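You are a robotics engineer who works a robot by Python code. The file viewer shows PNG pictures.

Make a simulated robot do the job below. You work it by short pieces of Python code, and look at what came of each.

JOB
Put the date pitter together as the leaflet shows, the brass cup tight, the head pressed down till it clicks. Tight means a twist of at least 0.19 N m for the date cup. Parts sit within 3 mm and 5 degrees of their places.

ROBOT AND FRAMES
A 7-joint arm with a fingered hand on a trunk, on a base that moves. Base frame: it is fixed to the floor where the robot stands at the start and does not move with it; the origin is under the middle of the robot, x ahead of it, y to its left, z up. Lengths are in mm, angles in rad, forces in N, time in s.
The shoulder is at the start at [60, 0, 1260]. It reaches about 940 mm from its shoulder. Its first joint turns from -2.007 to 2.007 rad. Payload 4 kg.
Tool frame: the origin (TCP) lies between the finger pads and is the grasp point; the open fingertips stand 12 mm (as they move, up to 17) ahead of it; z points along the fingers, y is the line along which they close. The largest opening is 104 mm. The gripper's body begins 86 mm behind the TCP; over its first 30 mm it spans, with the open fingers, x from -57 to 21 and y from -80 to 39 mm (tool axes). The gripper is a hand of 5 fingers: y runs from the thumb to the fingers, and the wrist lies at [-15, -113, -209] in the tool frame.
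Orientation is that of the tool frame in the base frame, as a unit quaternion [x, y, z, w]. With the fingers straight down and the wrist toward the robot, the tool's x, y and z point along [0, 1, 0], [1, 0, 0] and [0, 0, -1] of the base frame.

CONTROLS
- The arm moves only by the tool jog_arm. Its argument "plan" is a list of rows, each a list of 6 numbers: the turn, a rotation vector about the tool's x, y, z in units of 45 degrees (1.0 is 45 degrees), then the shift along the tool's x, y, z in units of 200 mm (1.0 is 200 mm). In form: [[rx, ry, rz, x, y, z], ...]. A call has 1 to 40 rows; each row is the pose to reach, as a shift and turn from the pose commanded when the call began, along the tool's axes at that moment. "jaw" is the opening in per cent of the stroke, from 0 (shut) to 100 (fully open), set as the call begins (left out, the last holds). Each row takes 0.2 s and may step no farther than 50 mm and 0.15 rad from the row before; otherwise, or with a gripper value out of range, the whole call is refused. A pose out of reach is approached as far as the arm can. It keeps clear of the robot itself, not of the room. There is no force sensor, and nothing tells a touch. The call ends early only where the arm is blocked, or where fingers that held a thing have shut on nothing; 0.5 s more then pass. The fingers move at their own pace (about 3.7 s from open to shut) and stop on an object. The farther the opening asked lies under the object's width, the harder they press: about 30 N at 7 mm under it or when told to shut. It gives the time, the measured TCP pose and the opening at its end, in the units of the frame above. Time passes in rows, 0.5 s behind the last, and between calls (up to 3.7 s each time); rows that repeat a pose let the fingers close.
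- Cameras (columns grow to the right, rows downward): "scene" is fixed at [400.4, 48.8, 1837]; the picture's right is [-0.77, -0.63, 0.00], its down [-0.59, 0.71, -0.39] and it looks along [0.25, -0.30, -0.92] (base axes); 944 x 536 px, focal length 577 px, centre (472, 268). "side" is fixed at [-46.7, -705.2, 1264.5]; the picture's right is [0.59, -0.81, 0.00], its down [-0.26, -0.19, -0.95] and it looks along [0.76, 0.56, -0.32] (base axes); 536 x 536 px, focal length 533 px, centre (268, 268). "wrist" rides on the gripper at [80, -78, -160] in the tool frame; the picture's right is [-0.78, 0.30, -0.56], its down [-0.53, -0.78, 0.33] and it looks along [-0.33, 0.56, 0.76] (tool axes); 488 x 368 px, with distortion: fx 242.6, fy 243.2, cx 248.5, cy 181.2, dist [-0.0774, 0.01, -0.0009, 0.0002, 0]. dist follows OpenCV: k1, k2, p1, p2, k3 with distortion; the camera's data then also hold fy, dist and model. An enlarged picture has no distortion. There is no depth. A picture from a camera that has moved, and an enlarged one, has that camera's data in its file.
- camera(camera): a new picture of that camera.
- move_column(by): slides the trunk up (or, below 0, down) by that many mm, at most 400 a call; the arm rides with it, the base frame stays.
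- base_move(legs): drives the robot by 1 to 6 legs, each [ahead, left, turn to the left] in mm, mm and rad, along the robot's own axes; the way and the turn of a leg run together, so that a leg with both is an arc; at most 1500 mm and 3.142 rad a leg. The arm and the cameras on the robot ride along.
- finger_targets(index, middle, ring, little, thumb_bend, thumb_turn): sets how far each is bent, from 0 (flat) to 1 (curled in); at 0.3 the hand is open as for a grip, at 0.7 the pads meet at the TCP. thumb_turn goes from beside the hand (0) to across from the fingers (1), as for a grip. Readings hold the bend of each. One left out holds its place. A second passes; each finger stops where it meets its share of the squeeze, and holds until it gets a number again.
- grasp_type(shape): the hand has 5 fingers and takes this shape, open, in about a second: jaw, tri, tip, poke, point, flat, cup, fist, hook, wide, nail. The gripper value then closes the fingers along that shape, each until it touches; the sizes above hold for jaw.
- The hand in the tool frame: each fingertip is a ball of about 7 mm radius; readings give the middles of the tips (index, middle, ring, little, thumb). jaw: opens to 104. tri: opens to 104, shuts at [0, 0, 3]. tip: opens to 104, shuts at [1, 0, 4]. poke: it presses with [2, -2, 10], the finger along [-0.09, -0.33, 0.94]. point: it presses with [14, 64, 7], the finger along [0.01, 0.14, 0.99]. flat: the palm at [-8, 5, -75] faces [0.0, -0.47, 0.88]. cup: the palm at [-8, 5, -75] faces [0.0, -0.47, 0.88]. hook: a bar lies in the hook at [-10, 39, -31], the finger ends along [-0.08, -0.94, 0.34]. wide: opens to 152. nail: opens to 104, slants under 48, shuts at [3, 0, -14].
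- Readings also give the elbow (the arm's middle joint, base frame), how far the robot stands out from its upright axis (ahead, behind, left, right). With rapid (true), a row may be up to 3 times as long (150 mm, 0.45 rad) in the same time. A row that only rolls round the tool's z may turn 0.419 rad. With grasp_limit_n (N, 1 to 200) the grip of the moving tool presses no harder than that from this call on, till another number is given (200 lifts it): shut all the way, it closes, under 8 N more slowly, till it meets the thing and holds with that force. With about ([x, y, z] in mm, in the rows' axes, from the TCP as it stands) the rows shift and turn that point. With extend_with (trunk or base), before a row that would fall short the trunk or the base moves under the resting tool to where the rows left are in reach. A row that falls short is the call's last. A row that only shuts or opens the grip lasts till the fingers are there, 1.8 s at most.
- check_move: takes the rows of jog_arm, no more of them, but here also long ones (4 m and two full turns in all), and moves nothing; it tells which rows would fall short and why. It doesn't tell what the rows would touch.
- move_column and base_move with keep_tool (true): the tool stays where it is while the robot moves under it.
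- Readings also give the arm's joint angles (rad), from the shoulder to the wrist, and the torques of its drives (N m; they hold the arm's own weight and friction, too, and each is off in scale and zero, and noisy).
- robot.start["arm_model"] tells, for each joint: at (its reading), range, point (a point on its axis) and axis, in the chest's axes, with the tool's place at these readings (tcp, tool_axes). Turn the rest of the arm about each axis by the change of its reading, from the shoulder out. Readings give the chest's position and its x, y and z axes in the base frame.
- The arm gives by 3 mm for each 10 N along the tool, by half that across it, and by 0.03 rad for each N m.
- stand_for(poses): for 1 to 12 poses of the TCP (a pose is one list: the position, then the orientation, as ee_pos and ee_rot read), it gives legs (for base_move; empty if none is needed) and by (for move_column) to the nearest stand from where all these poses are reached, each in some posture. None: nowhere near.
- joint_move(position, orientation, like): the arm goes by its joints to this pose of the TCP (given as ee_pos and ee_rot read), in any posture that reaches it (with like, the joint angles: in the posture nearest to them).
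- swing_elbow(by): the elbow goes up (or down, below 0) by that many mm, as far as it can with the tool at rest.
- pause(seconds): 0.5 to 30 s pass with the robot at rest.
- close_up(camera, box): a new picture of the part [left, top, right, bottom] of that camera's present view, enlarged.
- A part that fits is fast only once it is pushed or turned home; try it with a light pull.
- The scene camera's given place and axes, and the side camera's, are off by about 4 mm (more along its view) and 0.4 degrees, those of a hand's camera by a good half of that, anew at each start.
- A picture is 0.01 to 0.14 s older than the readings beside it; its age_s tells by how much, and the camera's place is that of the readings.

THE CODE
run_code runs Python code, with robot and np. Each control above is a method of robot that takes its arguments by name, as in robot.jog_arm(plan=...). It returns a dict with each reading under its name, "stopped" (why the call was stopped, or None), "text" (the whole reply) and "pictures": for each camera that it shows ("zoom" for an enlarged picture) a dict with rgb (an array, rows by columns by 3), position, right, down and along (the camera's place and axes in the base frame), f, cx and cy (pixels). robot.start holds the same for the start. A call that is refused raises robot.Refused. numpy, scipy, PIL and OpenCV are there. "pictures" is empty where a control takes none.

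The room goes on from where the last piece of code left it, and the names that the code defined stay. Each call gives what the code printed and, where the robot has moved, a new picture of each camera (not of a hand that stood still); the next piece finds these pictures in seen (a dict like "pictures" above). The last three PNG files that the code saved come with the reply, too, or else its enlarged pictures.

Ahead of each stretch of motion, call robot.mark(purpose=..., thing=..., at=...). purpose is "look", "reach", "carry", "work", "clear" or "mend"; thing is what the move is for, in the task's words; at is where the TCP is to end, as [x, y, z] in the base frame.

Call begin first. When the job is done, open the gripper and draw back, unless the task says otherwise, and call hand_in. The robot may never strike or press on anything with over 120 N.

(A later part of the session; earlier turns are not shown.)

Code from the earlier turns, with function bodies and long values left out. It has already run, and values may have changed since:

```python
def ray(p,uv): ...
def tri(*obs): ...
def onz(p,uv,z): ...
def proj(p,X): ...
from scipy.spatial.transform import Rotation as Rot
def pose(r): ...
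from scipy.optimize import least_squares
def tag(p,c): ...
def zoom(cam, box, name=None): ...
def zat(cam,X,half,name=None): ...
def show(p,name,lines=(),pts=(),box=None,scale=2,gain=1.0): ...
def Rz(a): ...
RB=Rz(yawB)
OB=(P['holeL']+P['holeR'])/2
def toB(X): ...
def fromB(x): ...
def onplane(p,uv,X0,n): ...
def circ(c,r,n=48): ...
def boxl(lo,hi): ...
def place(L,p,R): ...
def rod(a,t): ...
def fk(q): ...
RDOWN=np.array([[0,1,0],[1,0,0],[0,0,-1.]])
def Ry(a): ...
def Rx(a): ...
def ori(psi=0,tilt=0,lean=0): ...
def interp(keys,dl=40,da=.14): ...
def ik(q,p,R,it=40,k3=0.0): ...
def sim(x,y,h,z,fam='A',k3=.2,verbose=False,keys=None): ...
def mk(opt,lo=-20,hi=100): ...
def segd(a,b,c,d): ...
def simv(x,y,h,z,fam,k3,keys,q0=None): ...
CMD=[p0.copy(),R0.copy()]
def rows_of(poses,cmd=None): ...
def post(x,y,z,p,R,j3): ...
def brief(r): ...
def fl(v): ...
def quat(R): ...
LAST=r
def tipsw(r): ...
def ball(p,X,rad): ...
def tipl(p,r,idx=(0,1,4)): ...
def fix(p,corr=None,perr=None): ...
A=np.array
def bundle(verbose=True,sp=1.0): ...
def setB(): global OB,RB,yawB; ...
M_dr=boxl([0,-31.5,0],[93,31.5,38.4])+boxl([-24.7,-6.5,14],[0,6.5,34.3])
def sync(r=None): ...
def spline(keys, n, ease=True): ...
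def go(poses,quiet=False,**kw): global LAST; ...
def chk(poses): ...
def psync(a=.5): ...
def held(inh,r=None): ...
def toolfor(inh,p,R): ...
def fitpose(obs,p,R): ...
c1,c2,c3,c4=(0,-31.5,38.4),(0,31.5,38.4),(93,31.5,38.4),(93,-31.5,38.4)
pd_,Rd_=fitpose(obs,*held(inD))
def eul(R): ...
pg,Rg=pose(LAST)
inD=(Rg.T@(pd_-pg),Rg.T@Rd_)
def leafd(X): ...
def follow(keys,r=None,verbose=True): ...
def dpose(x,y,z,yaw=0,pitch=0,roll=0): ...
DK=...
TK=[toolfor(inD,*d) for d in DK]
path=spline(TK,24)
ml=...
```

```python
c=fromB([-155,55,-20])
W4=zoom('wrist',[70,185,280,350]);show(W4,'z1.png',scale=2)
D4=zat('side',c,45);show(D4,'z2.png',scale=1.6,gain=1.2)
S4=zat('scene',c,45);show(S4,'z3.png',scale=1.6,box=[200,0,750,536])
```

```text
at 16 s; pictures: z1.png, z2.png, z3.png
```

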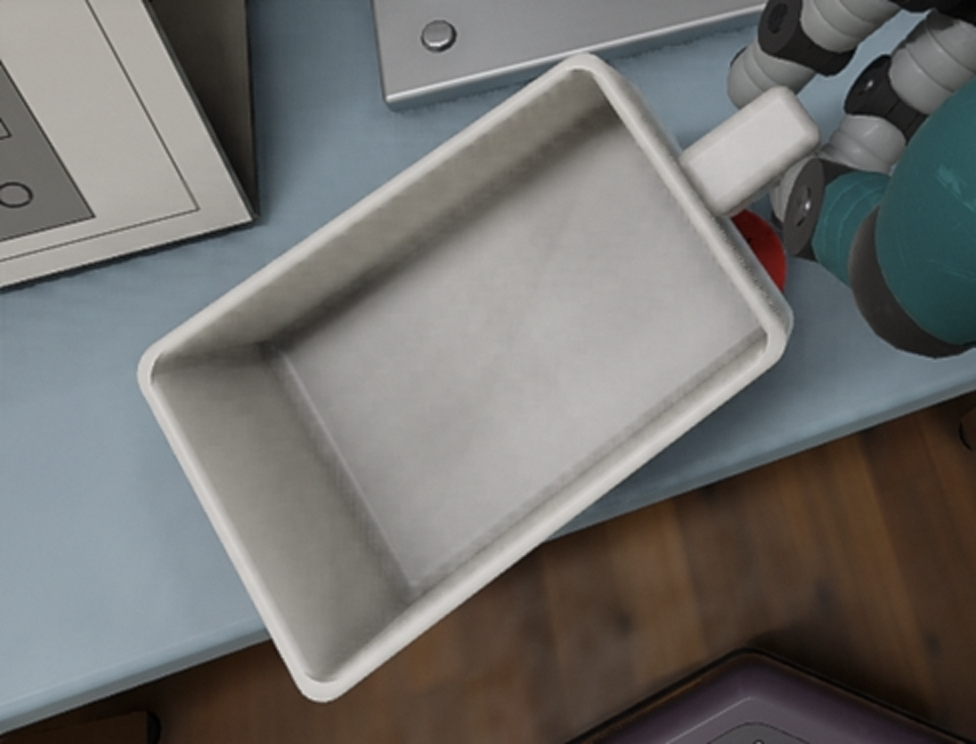

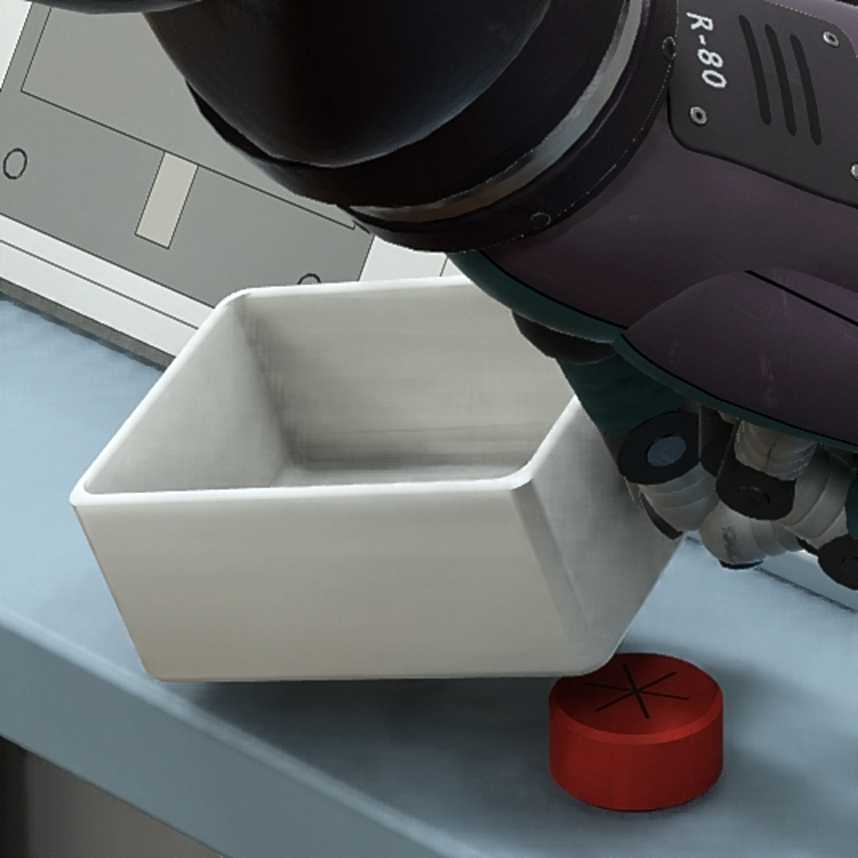

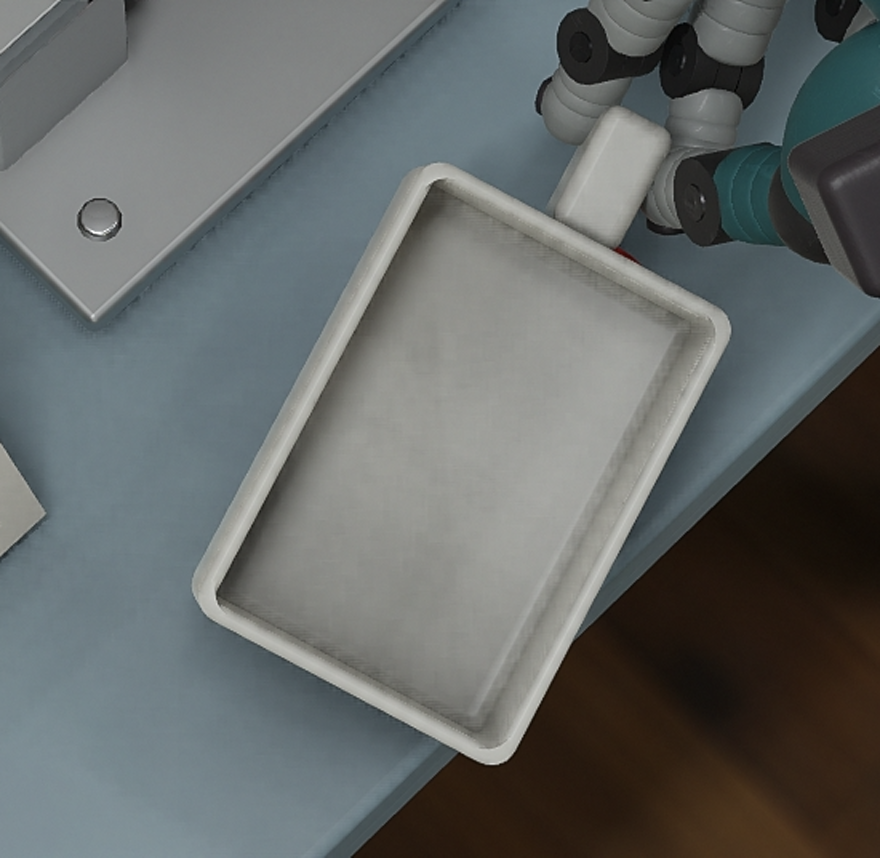

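```python
obs=[(W4,A(uv)/2,c) for uv,c in (((585,46),c1),((790,354),c2),((316,711),c3),((131,363),c4))]+[(D4,A(uv)/1.6,c) for uv,c in (((524,489),c2),((65,504),c3),((230,289),c4))]+[(S4,A(uv)/1.6+[200,0],c) for uv,c in (((428,156),c1),((736,321),c2),((504,771),c3),((197,607),c4))]
pd_,Rd_=fitpose(obs,*held(inD))
print(toB(pd_),eul(Rd_),'COM',toB(pd_+Rd_@A([40,0,17])))
print('bottom',[toB(pd_+Rd_@A([x,y,0])) for x in (0,93) for y in (-31.5,31.5)])
print('tips in drawer',(tipsw(LAST)-pd_)@Rd_)
pg,Rg=pose(LAST);inD=(Rg.T@(pd_-pg),Rg.T@Rd_)
print('table edge',toB(onz(fix(S4),A((880,312))/1.6+[200,0],OB[2]-70)),toB(onz(fix(S4),A((330,850))/1.6+[200,0],OB[2]-70)))
print('disc',toB(onz(fix(D4),A((636,691))/1.6,OB[2]-55.6)))
# keep views of the base and head from this pose for later
W6={'base':zoom('wrist',[115,50,285,180]),'head':zoom('wrist',[255,0,435,135])};W6pose=pose(LAST)
```

```text
rms mm 0.69
[-142.7    8.7  -32. ] [106.6  14.8 -12.6] COM [-158.5   48.7  -26.2]
bottom [array([-113.7,   19.1,  -25.4]), array([-171.7,   -1.8,  -38.7]), array([-139.4,  105.3,  -49.2]), array([-197.3,   84.4,  -62.5])]
tips in drawer [[-23.  -10.   20.4]
 [-24.6  14.4  16.9]
 [-62.7  42.1  68.4]
 [-67.6  54.   67.8]
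 [-17.9  12.7  24.4]]
table edge [-189.8  -36.6  -70. ] [-190.2  116.7  -70. ]
disc [-151.1    9.   -55.6]
at 16 s; pictures: 081_zoom.png, 082_zoom.png
```

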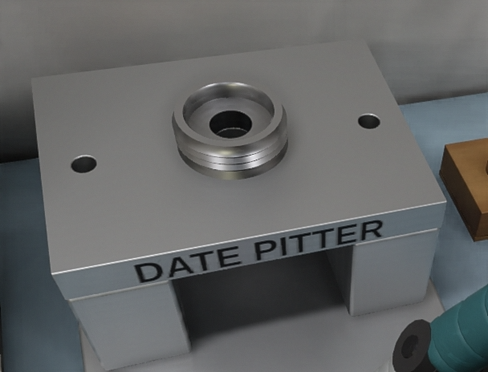

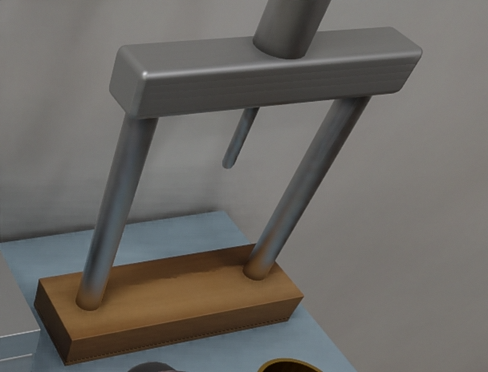

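```python
psync(.5)
DK=[dpose(-141,19,-34,103,12,-10),dpose(-141,38,-42,98,8,-6),dpose(-142,55,-55,94,4,-3),dpose(-143,61,-66,92,1,-1),dpose(-143,61,-69.5,92,0,0)]
TK=[toolfor(inD,*d) for d in DK]
al=[tuple(CMD)]+TK;print([(round(np.linalg.norm(a[0]-b[0])),round(Rot.from_matrix(a[1].T@b[1]).magnitude(),3)) for a,b in zip(al[:-1],al[1:])])
for p,R in TK[-2:]: print([toB(p+R@A(v)) for v in ([-52,17,-37],[-41,1.5,-36],[-27,4,-25],[-11,2,2.7],[12,22,-12],[16,33,-30],[-10,40,-28])])
c=robot.check_move(plan=rows_of(TK));print(c['text'].split('\n')[0])
if c['text'].startswith('every'):
    robot.mark(purpose='mend',thing='drawer',at=fl(TK[-1][0]))
    r=go(TK,grasp_limit_n=10)
    c=fromB([-145,90,-50])
    W4=zoom('wrist',[70,185,290,360]);show(W4,'z1.png',place(M_dr,*held(inD)),scale=2)
    D4=zat('side',c,45);show(D4,'z2.png',scale=1.6,gain=1.2)
    S4=zat('scene',c,45);show(S4,'z3.png',scale=1.6,box=[200,0,750,536])
```

```text
[(10, 0.098), (20, 0.14), (21, 0.115), (13, 0.073), (4, 0.025)]
[array([-188.6,  -12.7,  -40.3]), array([-188.5,    3.7,  -30.7]), array([-173.8,   13.4,  -34.1]), array([-156.7,   36.3,  -48.8]), array([-129.9,   22.7,  -33.4]), array([-123.9,    6.4,  -20.7]), array([-140.2,   -8.1,  -36.6])]
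[array([-188.1,  -13.1,  -44.2]), array([-187.9,    3.2,  -34.3]), array([-173.2,   12.9,  -37.9]), array([-156.4,   36. ,  -52.5]), array([-129.3,   22.1,  -37.7]), array([-123.1,    5.6,  -25.5]), array([-139.7,   -8.6,  -41.3])]
every row is in reach
t 17.9 stopped None pos [ 570.8 -216.1  828.1] B [-148.9   38.   -42.3] grip 0.2 
 q [0.805, 1.279, 0.161, 2.203, -0.23, -0.752, 0.696] tau [1.63, -16.47, -0.03, 2.45, -0.05, -0.38, -0.07] 
 bend [0.62, 0.72, 1.0, 1.0, 0.69, 1.0] tips [[12.2, 12.4, 5.1], [-9.8, 0.2, 2.5], [-24.6, -3.5, -65.6], [-36.3, -6.0, -70.1], [-1.6, -7.4, 2.2]]
 err B [ 0.3 -2.2  2.4] rot B deg [0.22, 0.04, 0.04]
at 18 s; pictures: scene, wrist, side, z1.png, z2.png, z3.png
```

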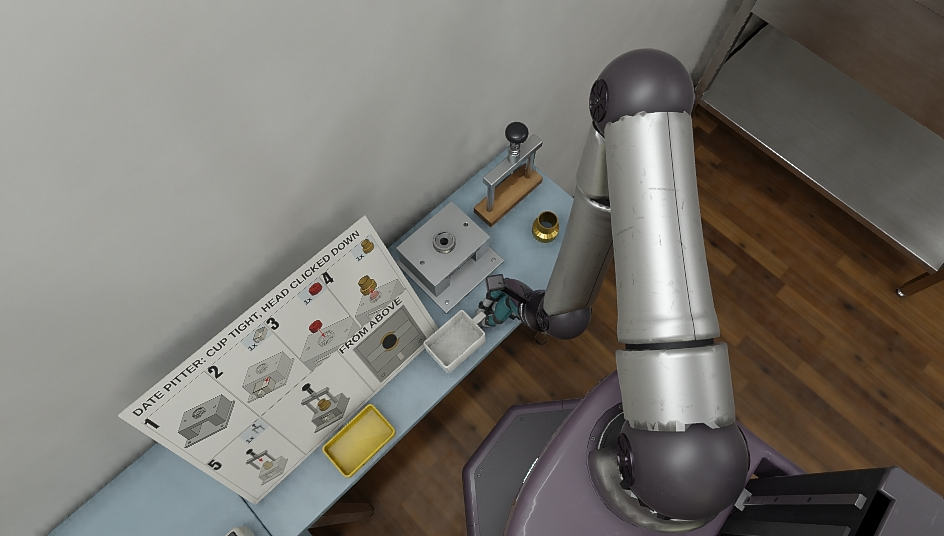

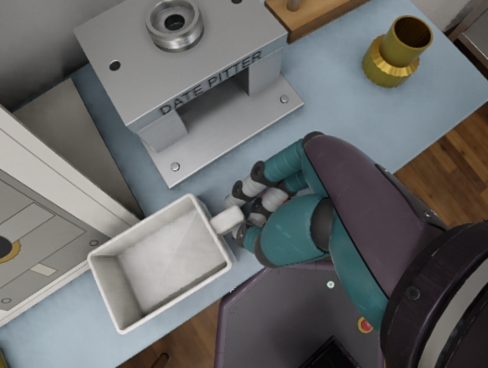

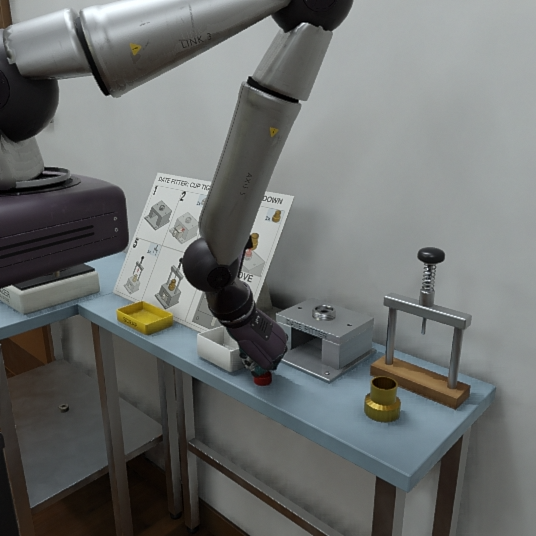

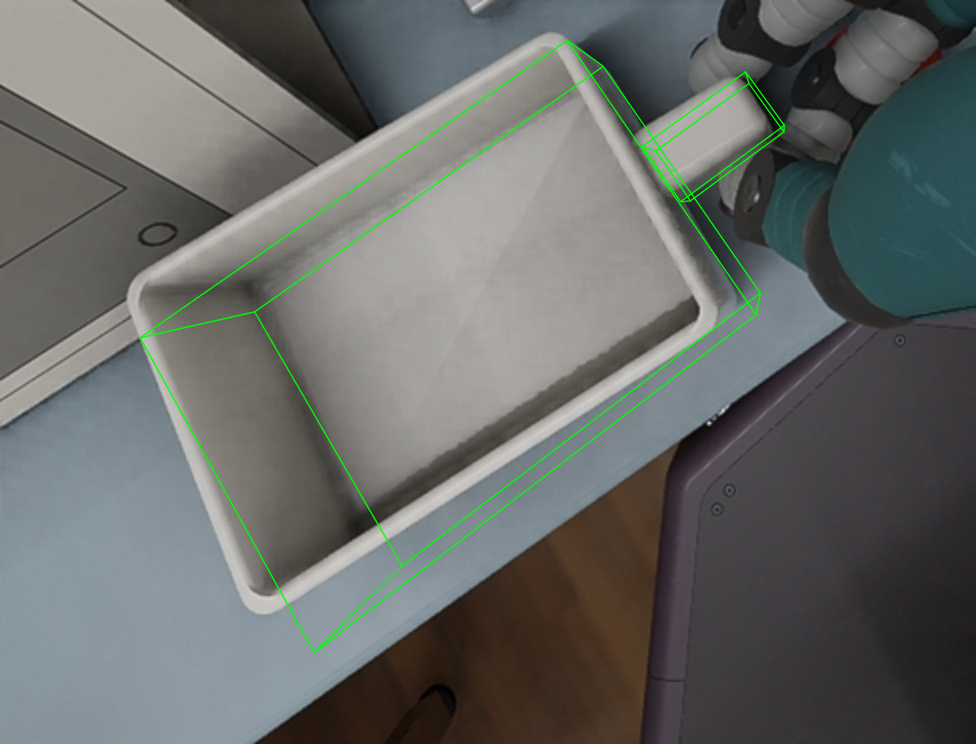

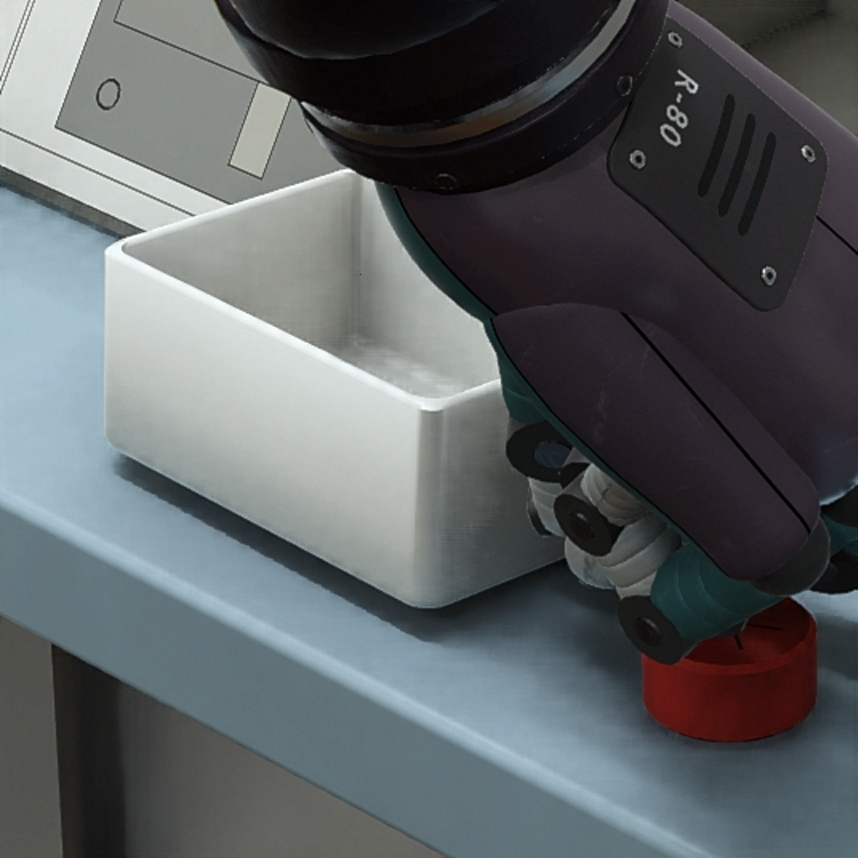

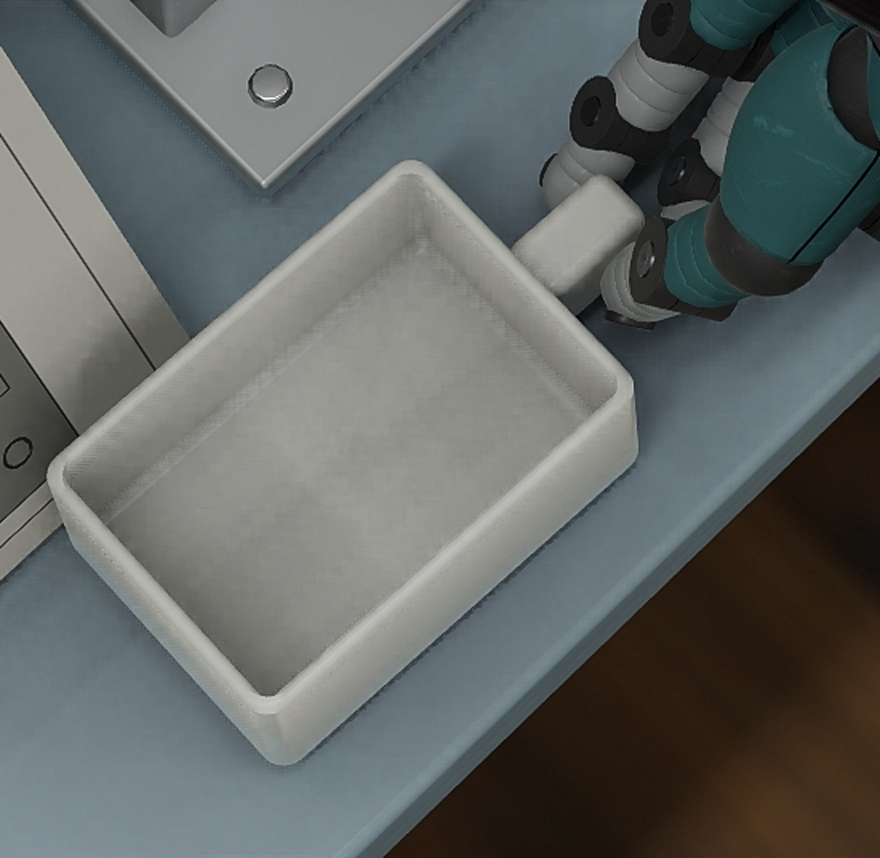

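```python
TD=25
c0=(CMD[0].copy(),CMD[1].copy())
first=[(c0[0]+RB@A([0,-.5*k,0]),c0[1]) for k in (1,2,3)]
CMD[0]=first[-1][0].copy()
rest=spline([(fromB([-149,33,-25]),c0[1]),(fromB([-146,52,-4]),ori(-18,26)),(fromB([-143,78,-6]),ori(0,TD))],12)
CMD[0]=c0[0]
print(Rot.from_matrix(RB.T@c0[1]@RDOWN.T).as_euler('ZXY',degrees=True));chk(first+rest)
robot.mark(purpose='mend',thing='drawer',at=fl(fromB([-143,81,-44])))
r=go(first+rest,jaw=82)
c=fromB([-145,100,-50])
W4=zoom('wrist',[110,130,330,300]);show(W4,'z1.png',scale=2)
D4=zat('side',c,45);show(D4,'z2.png',scale=1.6,gain=1.2)
S4=zat('scene',c,45);show(S4,'z3.png',scale=1.6,box=[200,0,750,536])
```

```text
[-64.1  26.6  24.8]
every row is in reach
t 22.8 stopped None pos [ 581.2 -178.2  864. ] B [-142.7   76.8   -6.4] grip 87.2 
 q [0.696, 1.197, 0.016, 2.19, -0.883, -0.887, 0.368] tau [0.73, -15.92, 0.12, 2.32, -0.15, -0.95, -0.13] 
 bend [0.37, 0.37, 0.95, 0.96, 0.36, 0.98] tips [[9.5, 48.7, 4.1], [-9.1, 50.2, 3.6], [-24.8, -7.5, -54.4], [-35.2, -8.0, -61.4], [0.0, -51.0, 3.2]]
 err B [ 0.3 -1.2 -0.4] rot B deg [0.02, 0.09, -0.12]
at 23 s; pictures: scene, wrist, side, z1.png, z2.png, z3.png
```

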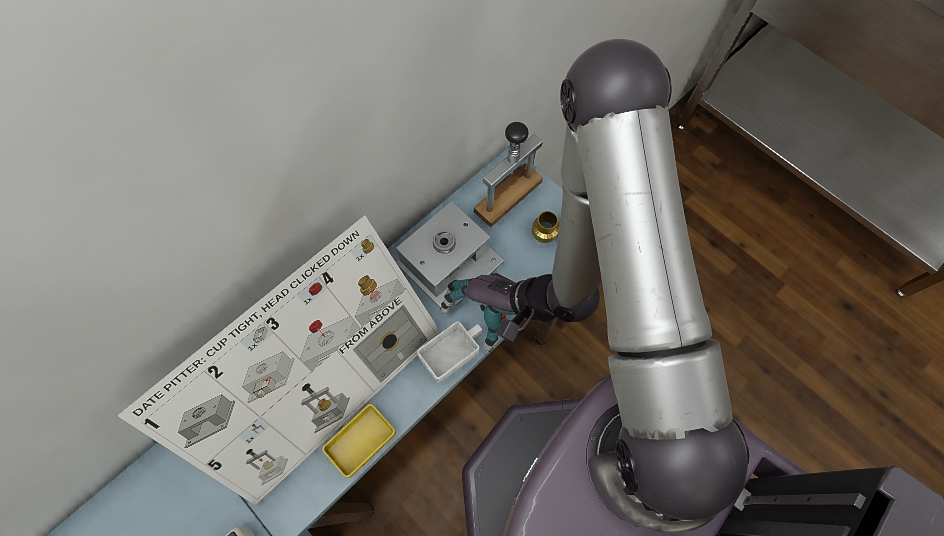

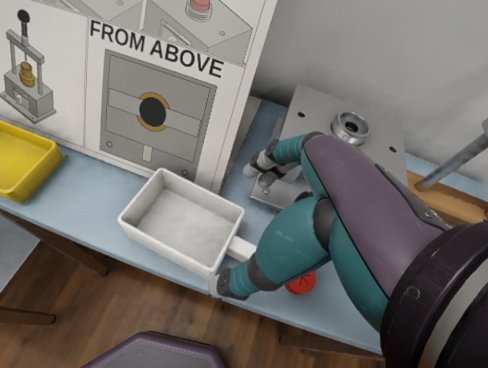

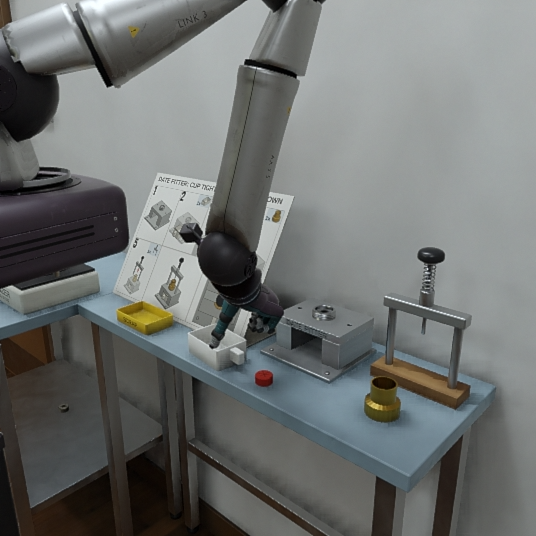

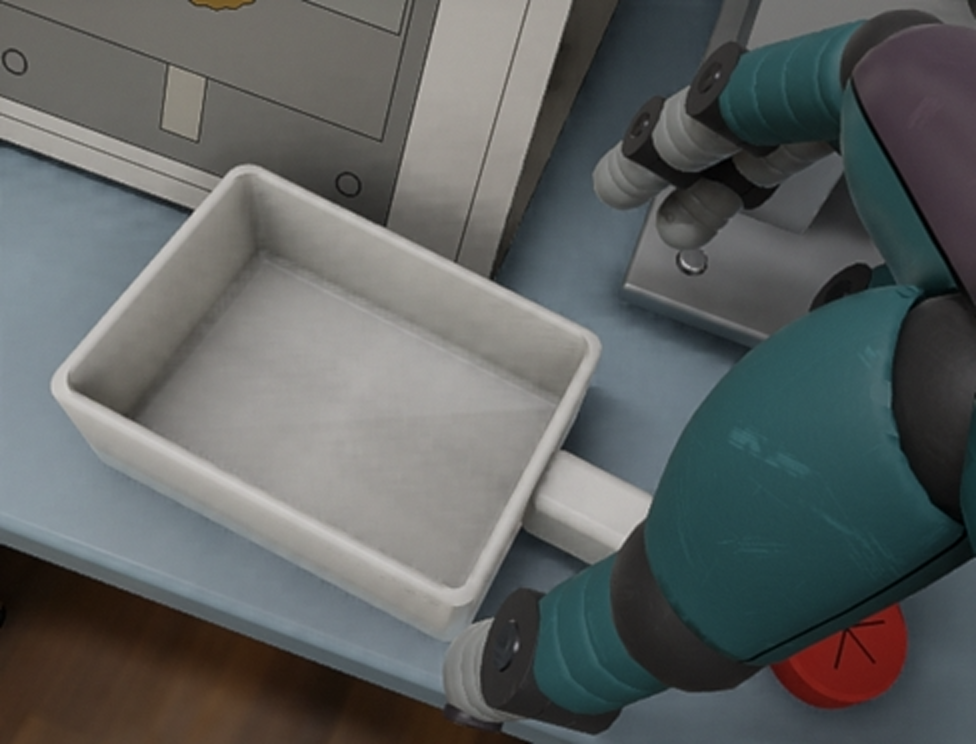

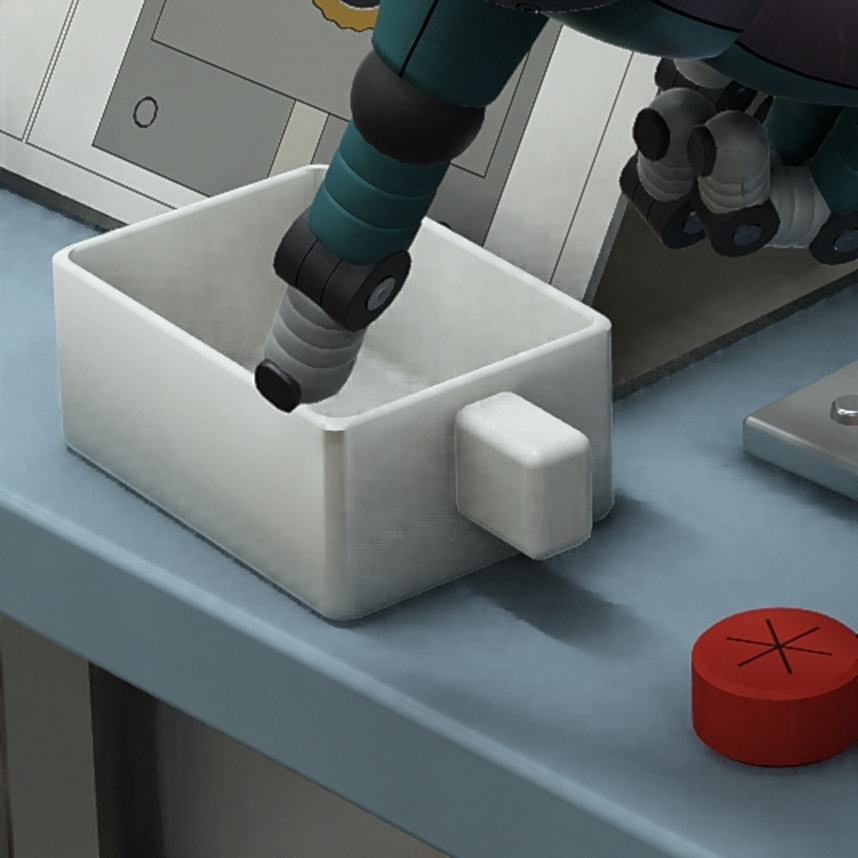

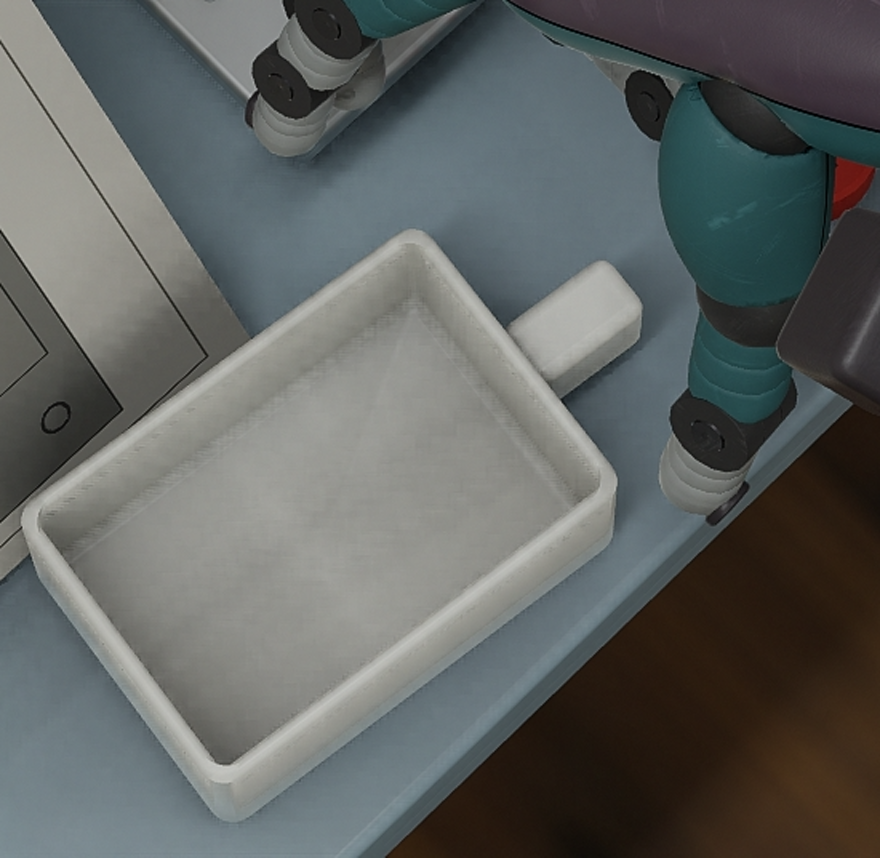

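```python
obs=[(W4,A(uv)/2,c) for uv,c in (((606,339),c1),((462,611),c2),((44,389),c3),((241,158),c4))]+[(D4,A(uv)/1.6,c) for uv,c in (((616,321),c1),((334,435),c2),((47,258),c3),((314,160),c4))]+[(S4,A(uv)/1.6+[200,0],c) for uv,c in (((416,222),c1),((624,487),c2),((222,793),c3),((14,516),c4))]
pd_,Rd_=fitpose(obs,*dpose(-145,75,-70,85))
print(toB(pd_),eul(Rd_))
print('disc',toB(onz(fix(D4),A((779,646))/1.6,OB[2]-55.6)))
yd=eul(Rd_)[0];pD,RD=dpose(*toB(pd_)[:2],-70,yd)
for u in (16,18,20):
    g=pD+RD@A([u,0,26]);R=ori(yd-90,TD)
    print(u,[(toB(g+R@A(t)),round(leafd(g+R@A(t)),1)) for t in LAST['fingertips'][:2]+[[11,50,-14],[13,48,-32]]])
```

```text
rms mm 0.94
[-147.8   83.3  -69.8] [83.3 -0.4 -1.9]
disc [-151.3    5.9  -55.6]
16 [(array([-96.3, 103.7, -43.7]), np.float64(8.0)), (array([-96.8,  86.6, -51.1]), np.float64(24.4)), (array([-95.8,  97.3, -26.7]), np.float64(17.8)), (array([-98.4,  91.8,  -9.5]), np.float64(29.3))]
18 [(array([-96.1, 105.7, -43.7]), np.float64(6.2)), (array([-96.6,  88.6, -51.1]), np.float64(22.4)), (array([-95.5,  99.3, -26.7]), np.float64(16.2)), (array([-98.2,  93.8,  -9.5]), np.float64(27.9))]
20 [(array([-95.8, 107.7, -43.7]), np.float64(4.5)), (array([-96.3,  90.6, -51.1]), np.float64(20.4)), (array([-95.3, 101.3, -26.7]), np.float64(14.6)), (array([-97.9,  95.8,  -9.5]), np.float64(26.6))]
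at 23 s; pictures: none, as the robot has not moved
```

```python
TD=29
psync(.6)
R=ori(yd-90,TD);g=pD+RD@A([18,0,26.5])
r=go(spline([(g+RD@A([-4,1.2,20]),R),(g+RD@A([0,1.2,0]),R)],7),jaw=71)
e=(pose(r)[0]-CMD[0])@RB
if np.abs(e).max()<2.5:
    r=go([(g,R)]*3,jaw=40,grasp_limit_n=12)
W4=zoom('wrist',[110,140,330,310]);show(W4,'z1.png',place(M_dr,pD,RD),scale=2)
D4=zat('side',c,45);show(D4,'z2.png',place(M_dr,pD,RD),scale=1.6,gain=1.2)
print((tipsw(r)-pD)@RD)
```

```text
t 24.7 stopped None pos [ 580.  -153.5  827.7] B [-146.6  101.2  -42.7] grip 73.1 
 q [0.698, 1.375, 0.059, 2.15, -0.745, -1.0, 0.323] tau [0.54, -16.13, 0.36, 3.2, -0.23, -1.01, -0.24] 
 bend [0.42, 0.42, 0.95, 0.96, 0.42, 0.99] tips [[8.6, 43.5, 4.2], [-8.5, 44.5, 4.3], [-24.8, -7.5, -54.4], [-35.2, -8.0, -61.4], [0.1, -44.6, 3.2]]
 err B [ 0.3 -0.1  0.8] rot B deg [0.1, 0.15, -0.23]
t 26.0 stopped None pos [ 581.1 -154.2  828.7] B [-145.4  100.7  -41.7] grip 59.0 
 q [0.696, 1.37, 0.059, 2.149, -0.745, -0.993, 0.326] tau [1.33, -17.17, 0.46, 3.28, -0.27, -1.14, -0.2] 
 bend [0.47, 0.47, 0.99, 1.0, 0.48, 1.0] tips [[7.7, 36.6, 3.4], [-8.7, 36.9, 4.6], [-25.0, -7.0, -61.3], [-36.0, -7.9, -67.1], [-0.9, -37.3, 3.4]]
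 err B [ 0.2 -0.5  1.8] rot B deg [0.04, 0.2, -0.14]
[[ 25.8 -36.9  29. ]
 [ 12.1 -37.2  20. ]
 [-34.    6.7  69.8]
 [-46.5   7.6  69.6]
 [ 18.5  37.   25.1]]
at 26 s; pictures: scene, wrist, side, z1.png, z2.png
```

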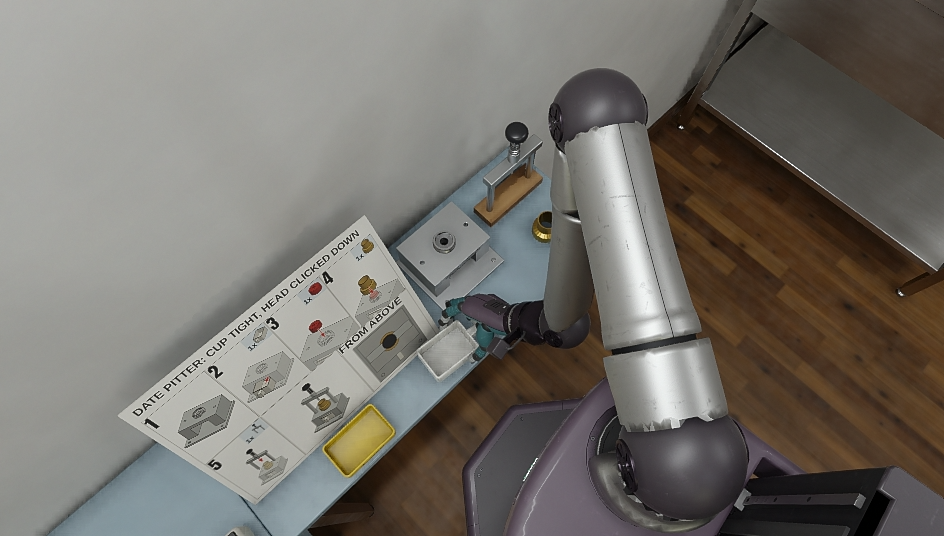

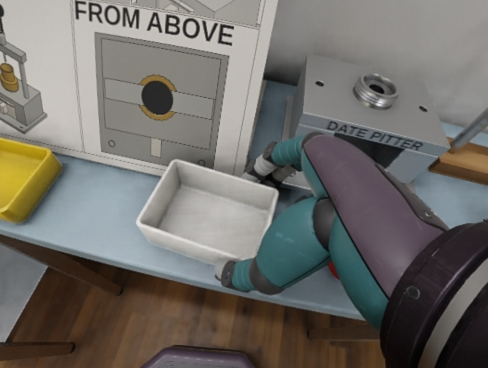

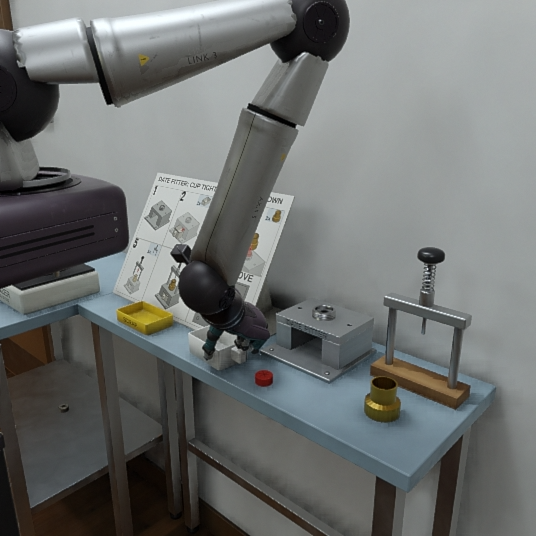

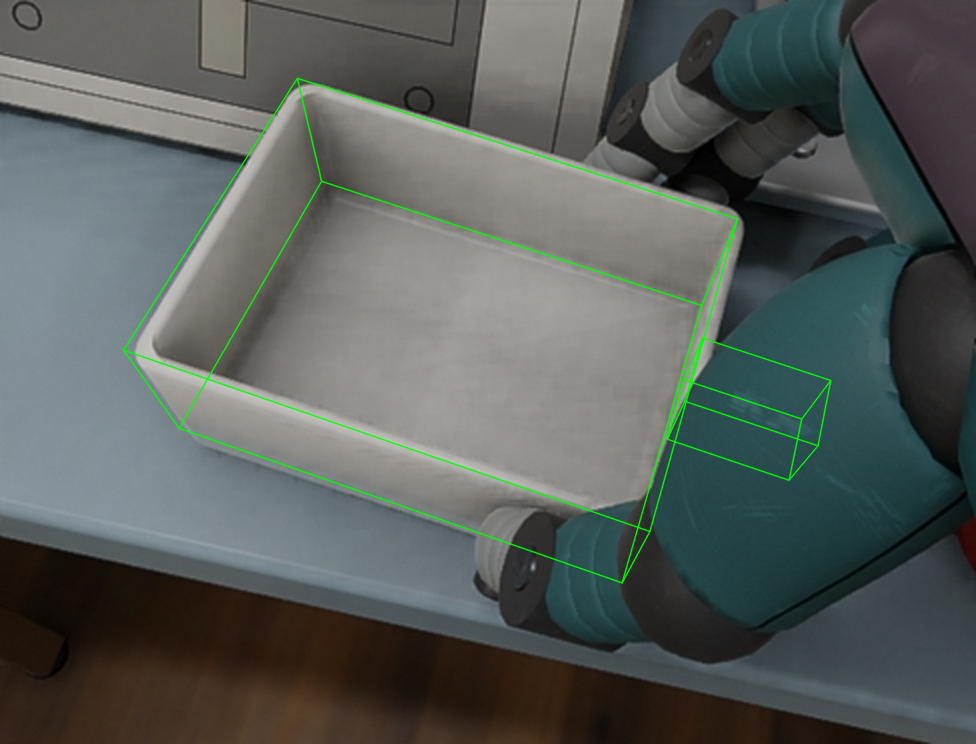

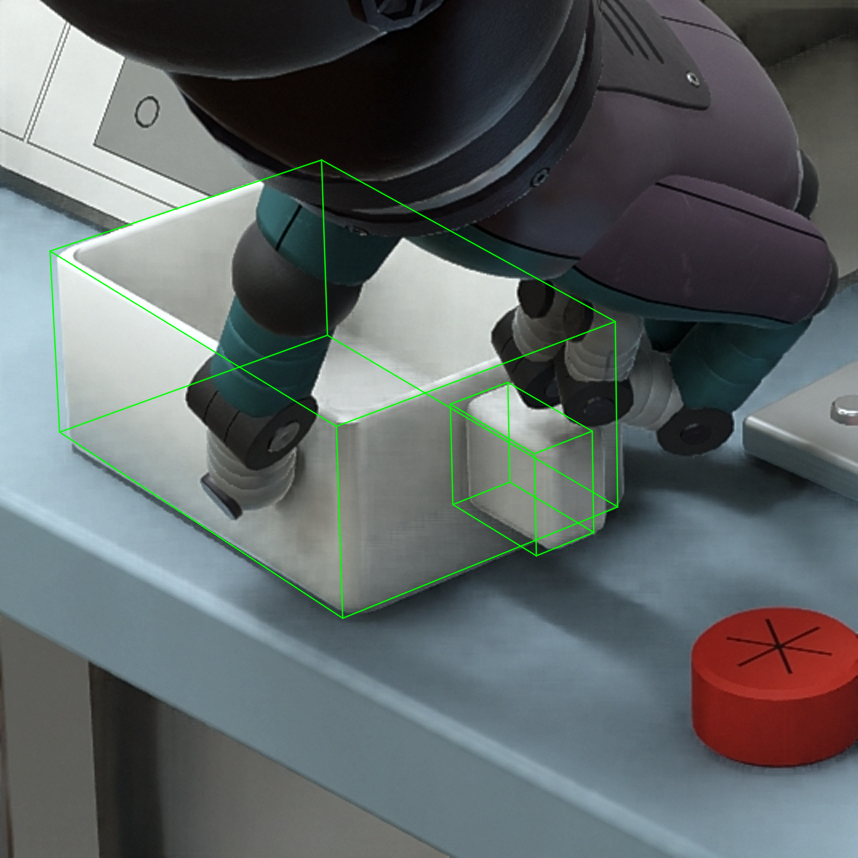

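```python
from scipy.ndimage import map_coordinates, gaussian_filter
def box_sil(lo,hi,camloc,trim=6,step=3):
    lo,hi=A(lo,float),A(hi,float);out=[]
    for a in range(3):
        b,c=[i for i in range(3) if i!=a]
        for sb in (0,1):
            for sc in (0,1):
                fb=camloc[b]>hi[b] if sb else camloc[b]<lo[b];fc=camloc[c]>hi[c] if sc else camloc[c]<lo[c]
                if fb!=fc:
                    for t in np.arange(lo[a]+trim,hi[a]-trim+.1,step):
                        X=np.zeros(3);X[a]=t;X[b]=(lo,hi)[sb][b];X[c]=(lo,hi)[sc][c];out.append((X,np.eye(3)[a]))
    return out
def edgefit(pics,sampler,p,R,ranges=(4,2.5,1.5,1.2),prior=None):
    ims=[gaussian_filter(np.asarray(pc['rgb']).astype(float),(.8,.8,0)) for pc in pics];pi_,Ri_=p.copy(),R.copy()
    for rg in ranges:
        M=[]
        for pc,im in zip(pics,ims):
            q=fix(pc);sm=sampler(R.T@(q['position']-p),pc)
            for X,T in sm:
                Xw=p+R@X;u=proj(q,Xw);t=proj(q,Xw+R@T)-u;t/=np.linalg.norm(t);n=A([-t[1],t[0]]);k=pc['f']/((Xw-q['position'])@q['along'])
                s=np.arange(-rg*k,rg*k,.25);pp=u+s[:,None]*n-.5
                if pp.min()<1 or pp[:,0].max()>im.shape[1]-2 or pp[:,1].max()>im.shape[0]-2: continue
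                v=sum(np.stack([map_coordinates(im[...,ch],(pp+o*t).T[::-1],order=1) for ch in range(3)],1) for o in (-2,0,2))/3
                gq=np.linalg.norm(gaussian_filter(v,(2,0),order=(1,0)),axis=1)*4;j=gq.argmax()
                if gq[j]>5 and 1<j<len(s)-2: M.append((q,X,u+s[j]*n,n,k))
        def f(x):
            Rr=Rot.from_rotvec(x[3:]).as_matrix()@R
            e=[(proj(q,p+x[:3]+Rr@X)-u)@n/k for q,X,u,n,k in M]
            if prior: e+=list((p+x[:3]-pi_)*prior[0])+list(Rot.from_matrix(Rr@Ri_.T).as_rotvec()*A(prior[1]))
            return A(e)
        s=least_squares(f,np.zeros(6),loss='cauchy',f_scale=rg/6,x_scale=[1,1,1,.02,.02,.02]);p=p+s.x[:3];R=Rot.from_rotvec(s.x[3:]).as_matrix()@R
    print('edges',len(M),'inliers',int((abs(s.fun)<.4).sum()),'B',toB(p),eul(R))
    return p,R
def samp_dr(c,pc): return [(X,T) for X,T in box_sil([0,-31.5,0],[93,31.5,38.2],c) if T[2]==0]
pg,Rg=pose(LAST);pd_,Rd_=edgefit([W4,D4],samp_dr,pD,RD);inD=(Rg.T@(pd_-pg),Rg.T@Rd_)
psync(.5)
DK=[dpose(-150,82,-52,yd,2),dpose(-152,62,-36,80,3),dpose(-148,15,-32,62,4),dpose(-156,0,-33,35,5),dpose(-163,-1,-36,14,7),dpose(-157,0,-43,0,7)]
TK=[toolfor(inD,*d) for d in DK]
path=spline(TK,20);chk(path);ml=99;mx=-999
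for p,R in path[2:]:
    pd,Rd=p+R@inD[0],R@inD[1];cs=A([pd+Rd@A([x,y,z]) for x in (0,46,70,93) for y in (-31.5,0,31.5) for z in (0,38.4)]);cb=A([toB(c) for c in cs])
    ml=min(ml,min(leafd(c) for c in cs));mx=max(mx,cb[:,0].max())
print('leaf',ml,'maxx',mx);follow(TK+[toolfor(inD,*dpose(-88,0,-61))])
show(W4,'z1.png',place(M_dr,pd_,Rd_),scale=2);show(D4,'z2.png',place(M_dr,pd_,Rd_),scale=1.6,gain=1.2)
```

```text
edges 153 inliers 88 B [-147.    82.   -69.7] [85.2 -0.4  0.1]
every row is in reach
leaf 4.140325143369862 maxx -58.76245388307821
[0.67, 1.31, 0.07, 2.22, -0.64, -1.01, 0.28] step 0.10 e 0.000 wrist [-276.3   13.3  155.6] cam [-232.9  114.3  166.2] leaf: wrist 276 cam 226
[0.7, 1.25, 0.06, 2.26, -0.62, -1.01, 0.29] step 0.06 e 0.000 wrist [-281.4    4.2  173. ] cam [-232.2  102.7  181.8] leaf: wrist 292 cam 233
[0.75, 1.24, 0.08, 2.28, -0.38, -1.07, 0.34] step 0.08 e 0.000 wrist [-287.2    3.2  178.3] cam [-209.9   81.9  185.3] leaf: wrist 299 cam 218
[0.72, 1.3, 0.24, 2.32, 0.15, -1.23, 0.4] step 0.13 e 0.000 wrist [-282.3   54.8  178.6] cam [-177.7   89.9  183.8] leaf: wrist 281 cam 188
[0.68, 1.34, 0.4, 2.27, 0.6, -1.31, 0.45] step 0.15 e 0.000 wrist [-254.1   97.2  178. ] cam [-143.7   92.5  179.4] leaf: wrist 251 cam 156
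[0.66, 1.37, 0.49, 2.18, 0.85, -1.34, 0.5] step 0.13 e 0.000 wrist [-221.6  117.3  171. ] cam [-115.7   86.1  172.4] leaf: wrist 219 cam 130
[0.62, 1.42, 0.49, 2.01, 0.79, -1.31, 0.52] step 0.09 e 0.000 wrist [-178.2  117.3  143.5] cam [-73.2  86.1 157.9] leaf: wrist 167 cam 87
at 26 s; pictures: scene, wrist, side, z1.png, z2.png
```

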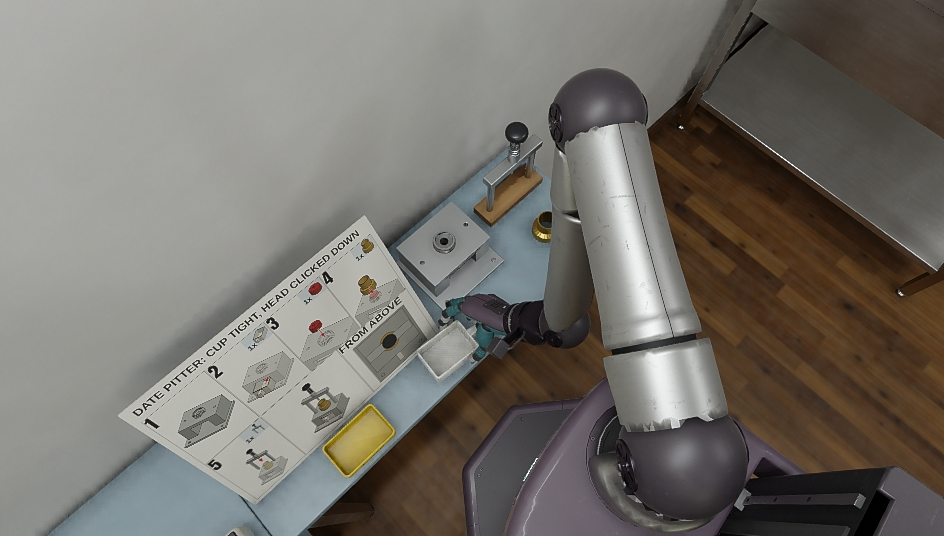

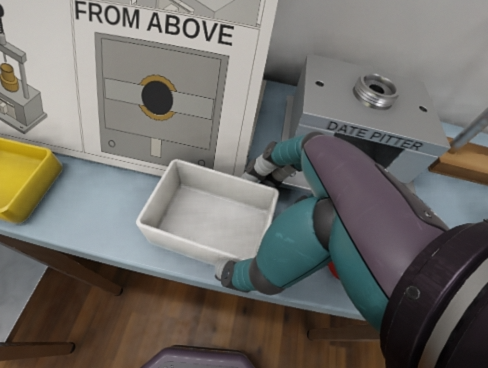

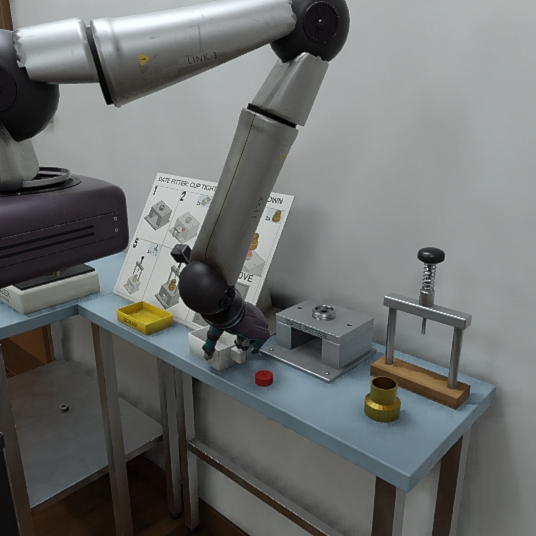

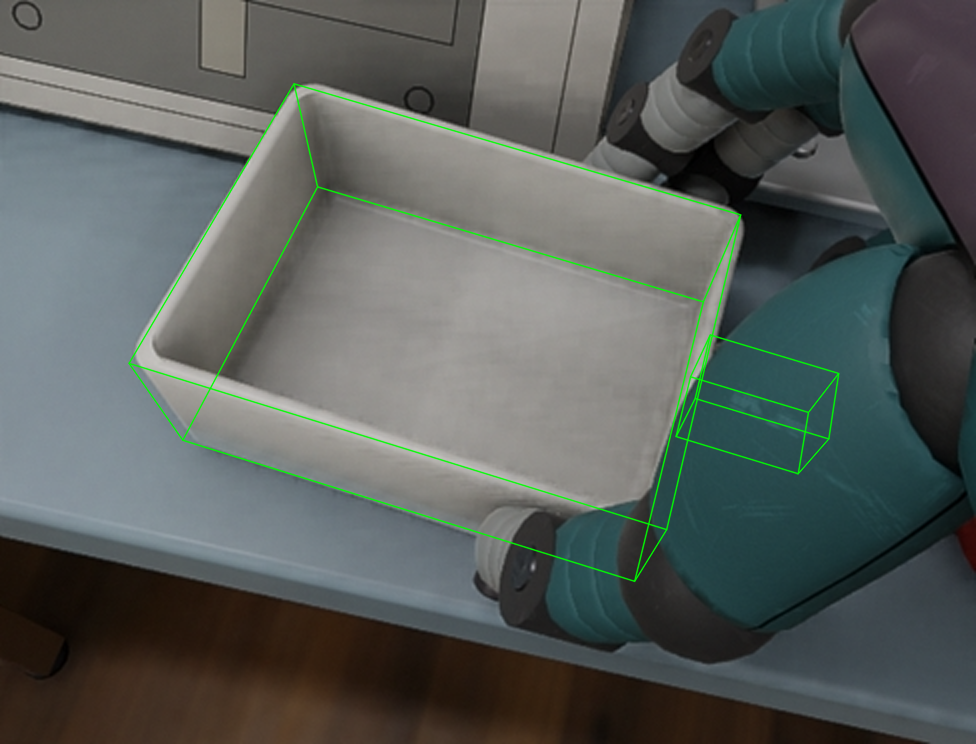

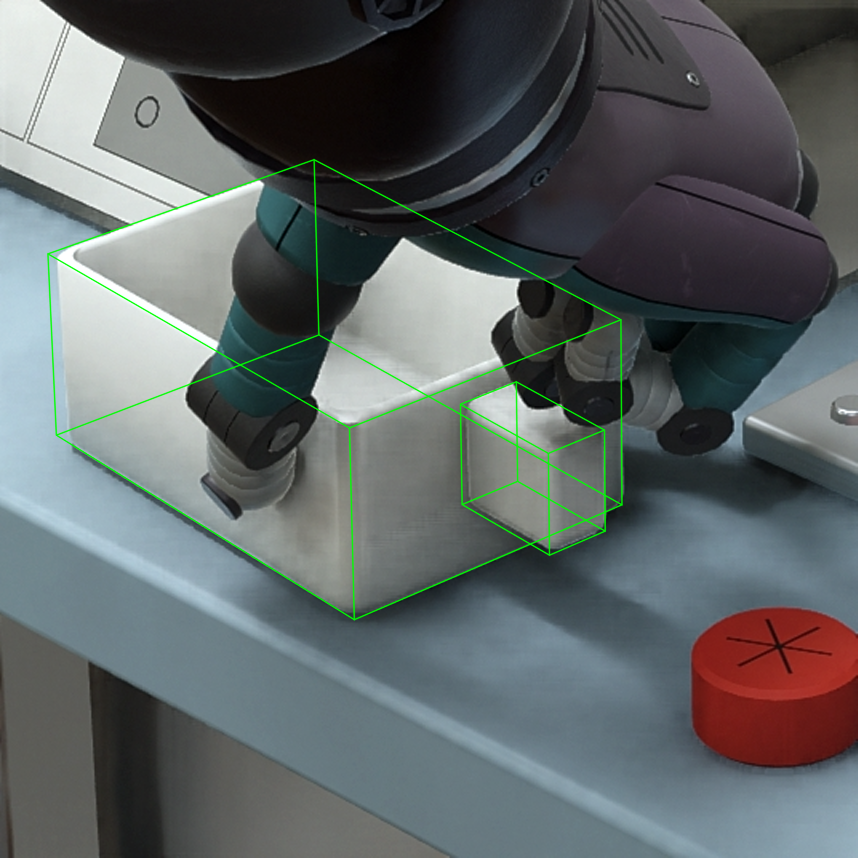

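```python
DK=[dpose(-149,81,-52,85,2),dpose(-150,60,-36,84,3),dpose(-148,8,-32,68,4),dpose(-157,-9,-33,38,5),dpose(-163,-3,-36,14,7),dpose(-157,0,-43,0,7)]
TK=[toolfor(inD,*d) for d in DK]
def clear(path):
    ml=99;mx=-999
    for p,R in path:
        pd,Rd=p+R@inD[0],R@inD[1];cs=A([pd+Rd@A([x,y,z]) for x in (0,46,70,93) for y in (-31.5,0,31.5) for z in (0,38.4)]);cb=A([toB(c) for c in cs])
        ml=min(ml,min(leafd(c) for c in cs));mx=max(mx,cb[:,0].max())
    print('leaf',ml,'maxx',mx);return ml>11 and mx<-56
path=spline(TK,20);chk(path)
if clear(path[2:]):
    robot.mark(purpose='carry',thing='drawer',at=fl(toolfor(inD,*dpose(-88,0,-61))[0]))
    r=go(spline(TK[:3],8))
    W4=zoom('wrist',[110,140,330,310]);show(W4,'z1.png',place(M_dr,*held(inD)),scale=2)
```

```text
every row is in reach
leaf 7.915621866396719 maxx -60.01342511059922
at 26 s; pictures: scene, wrist, side
```

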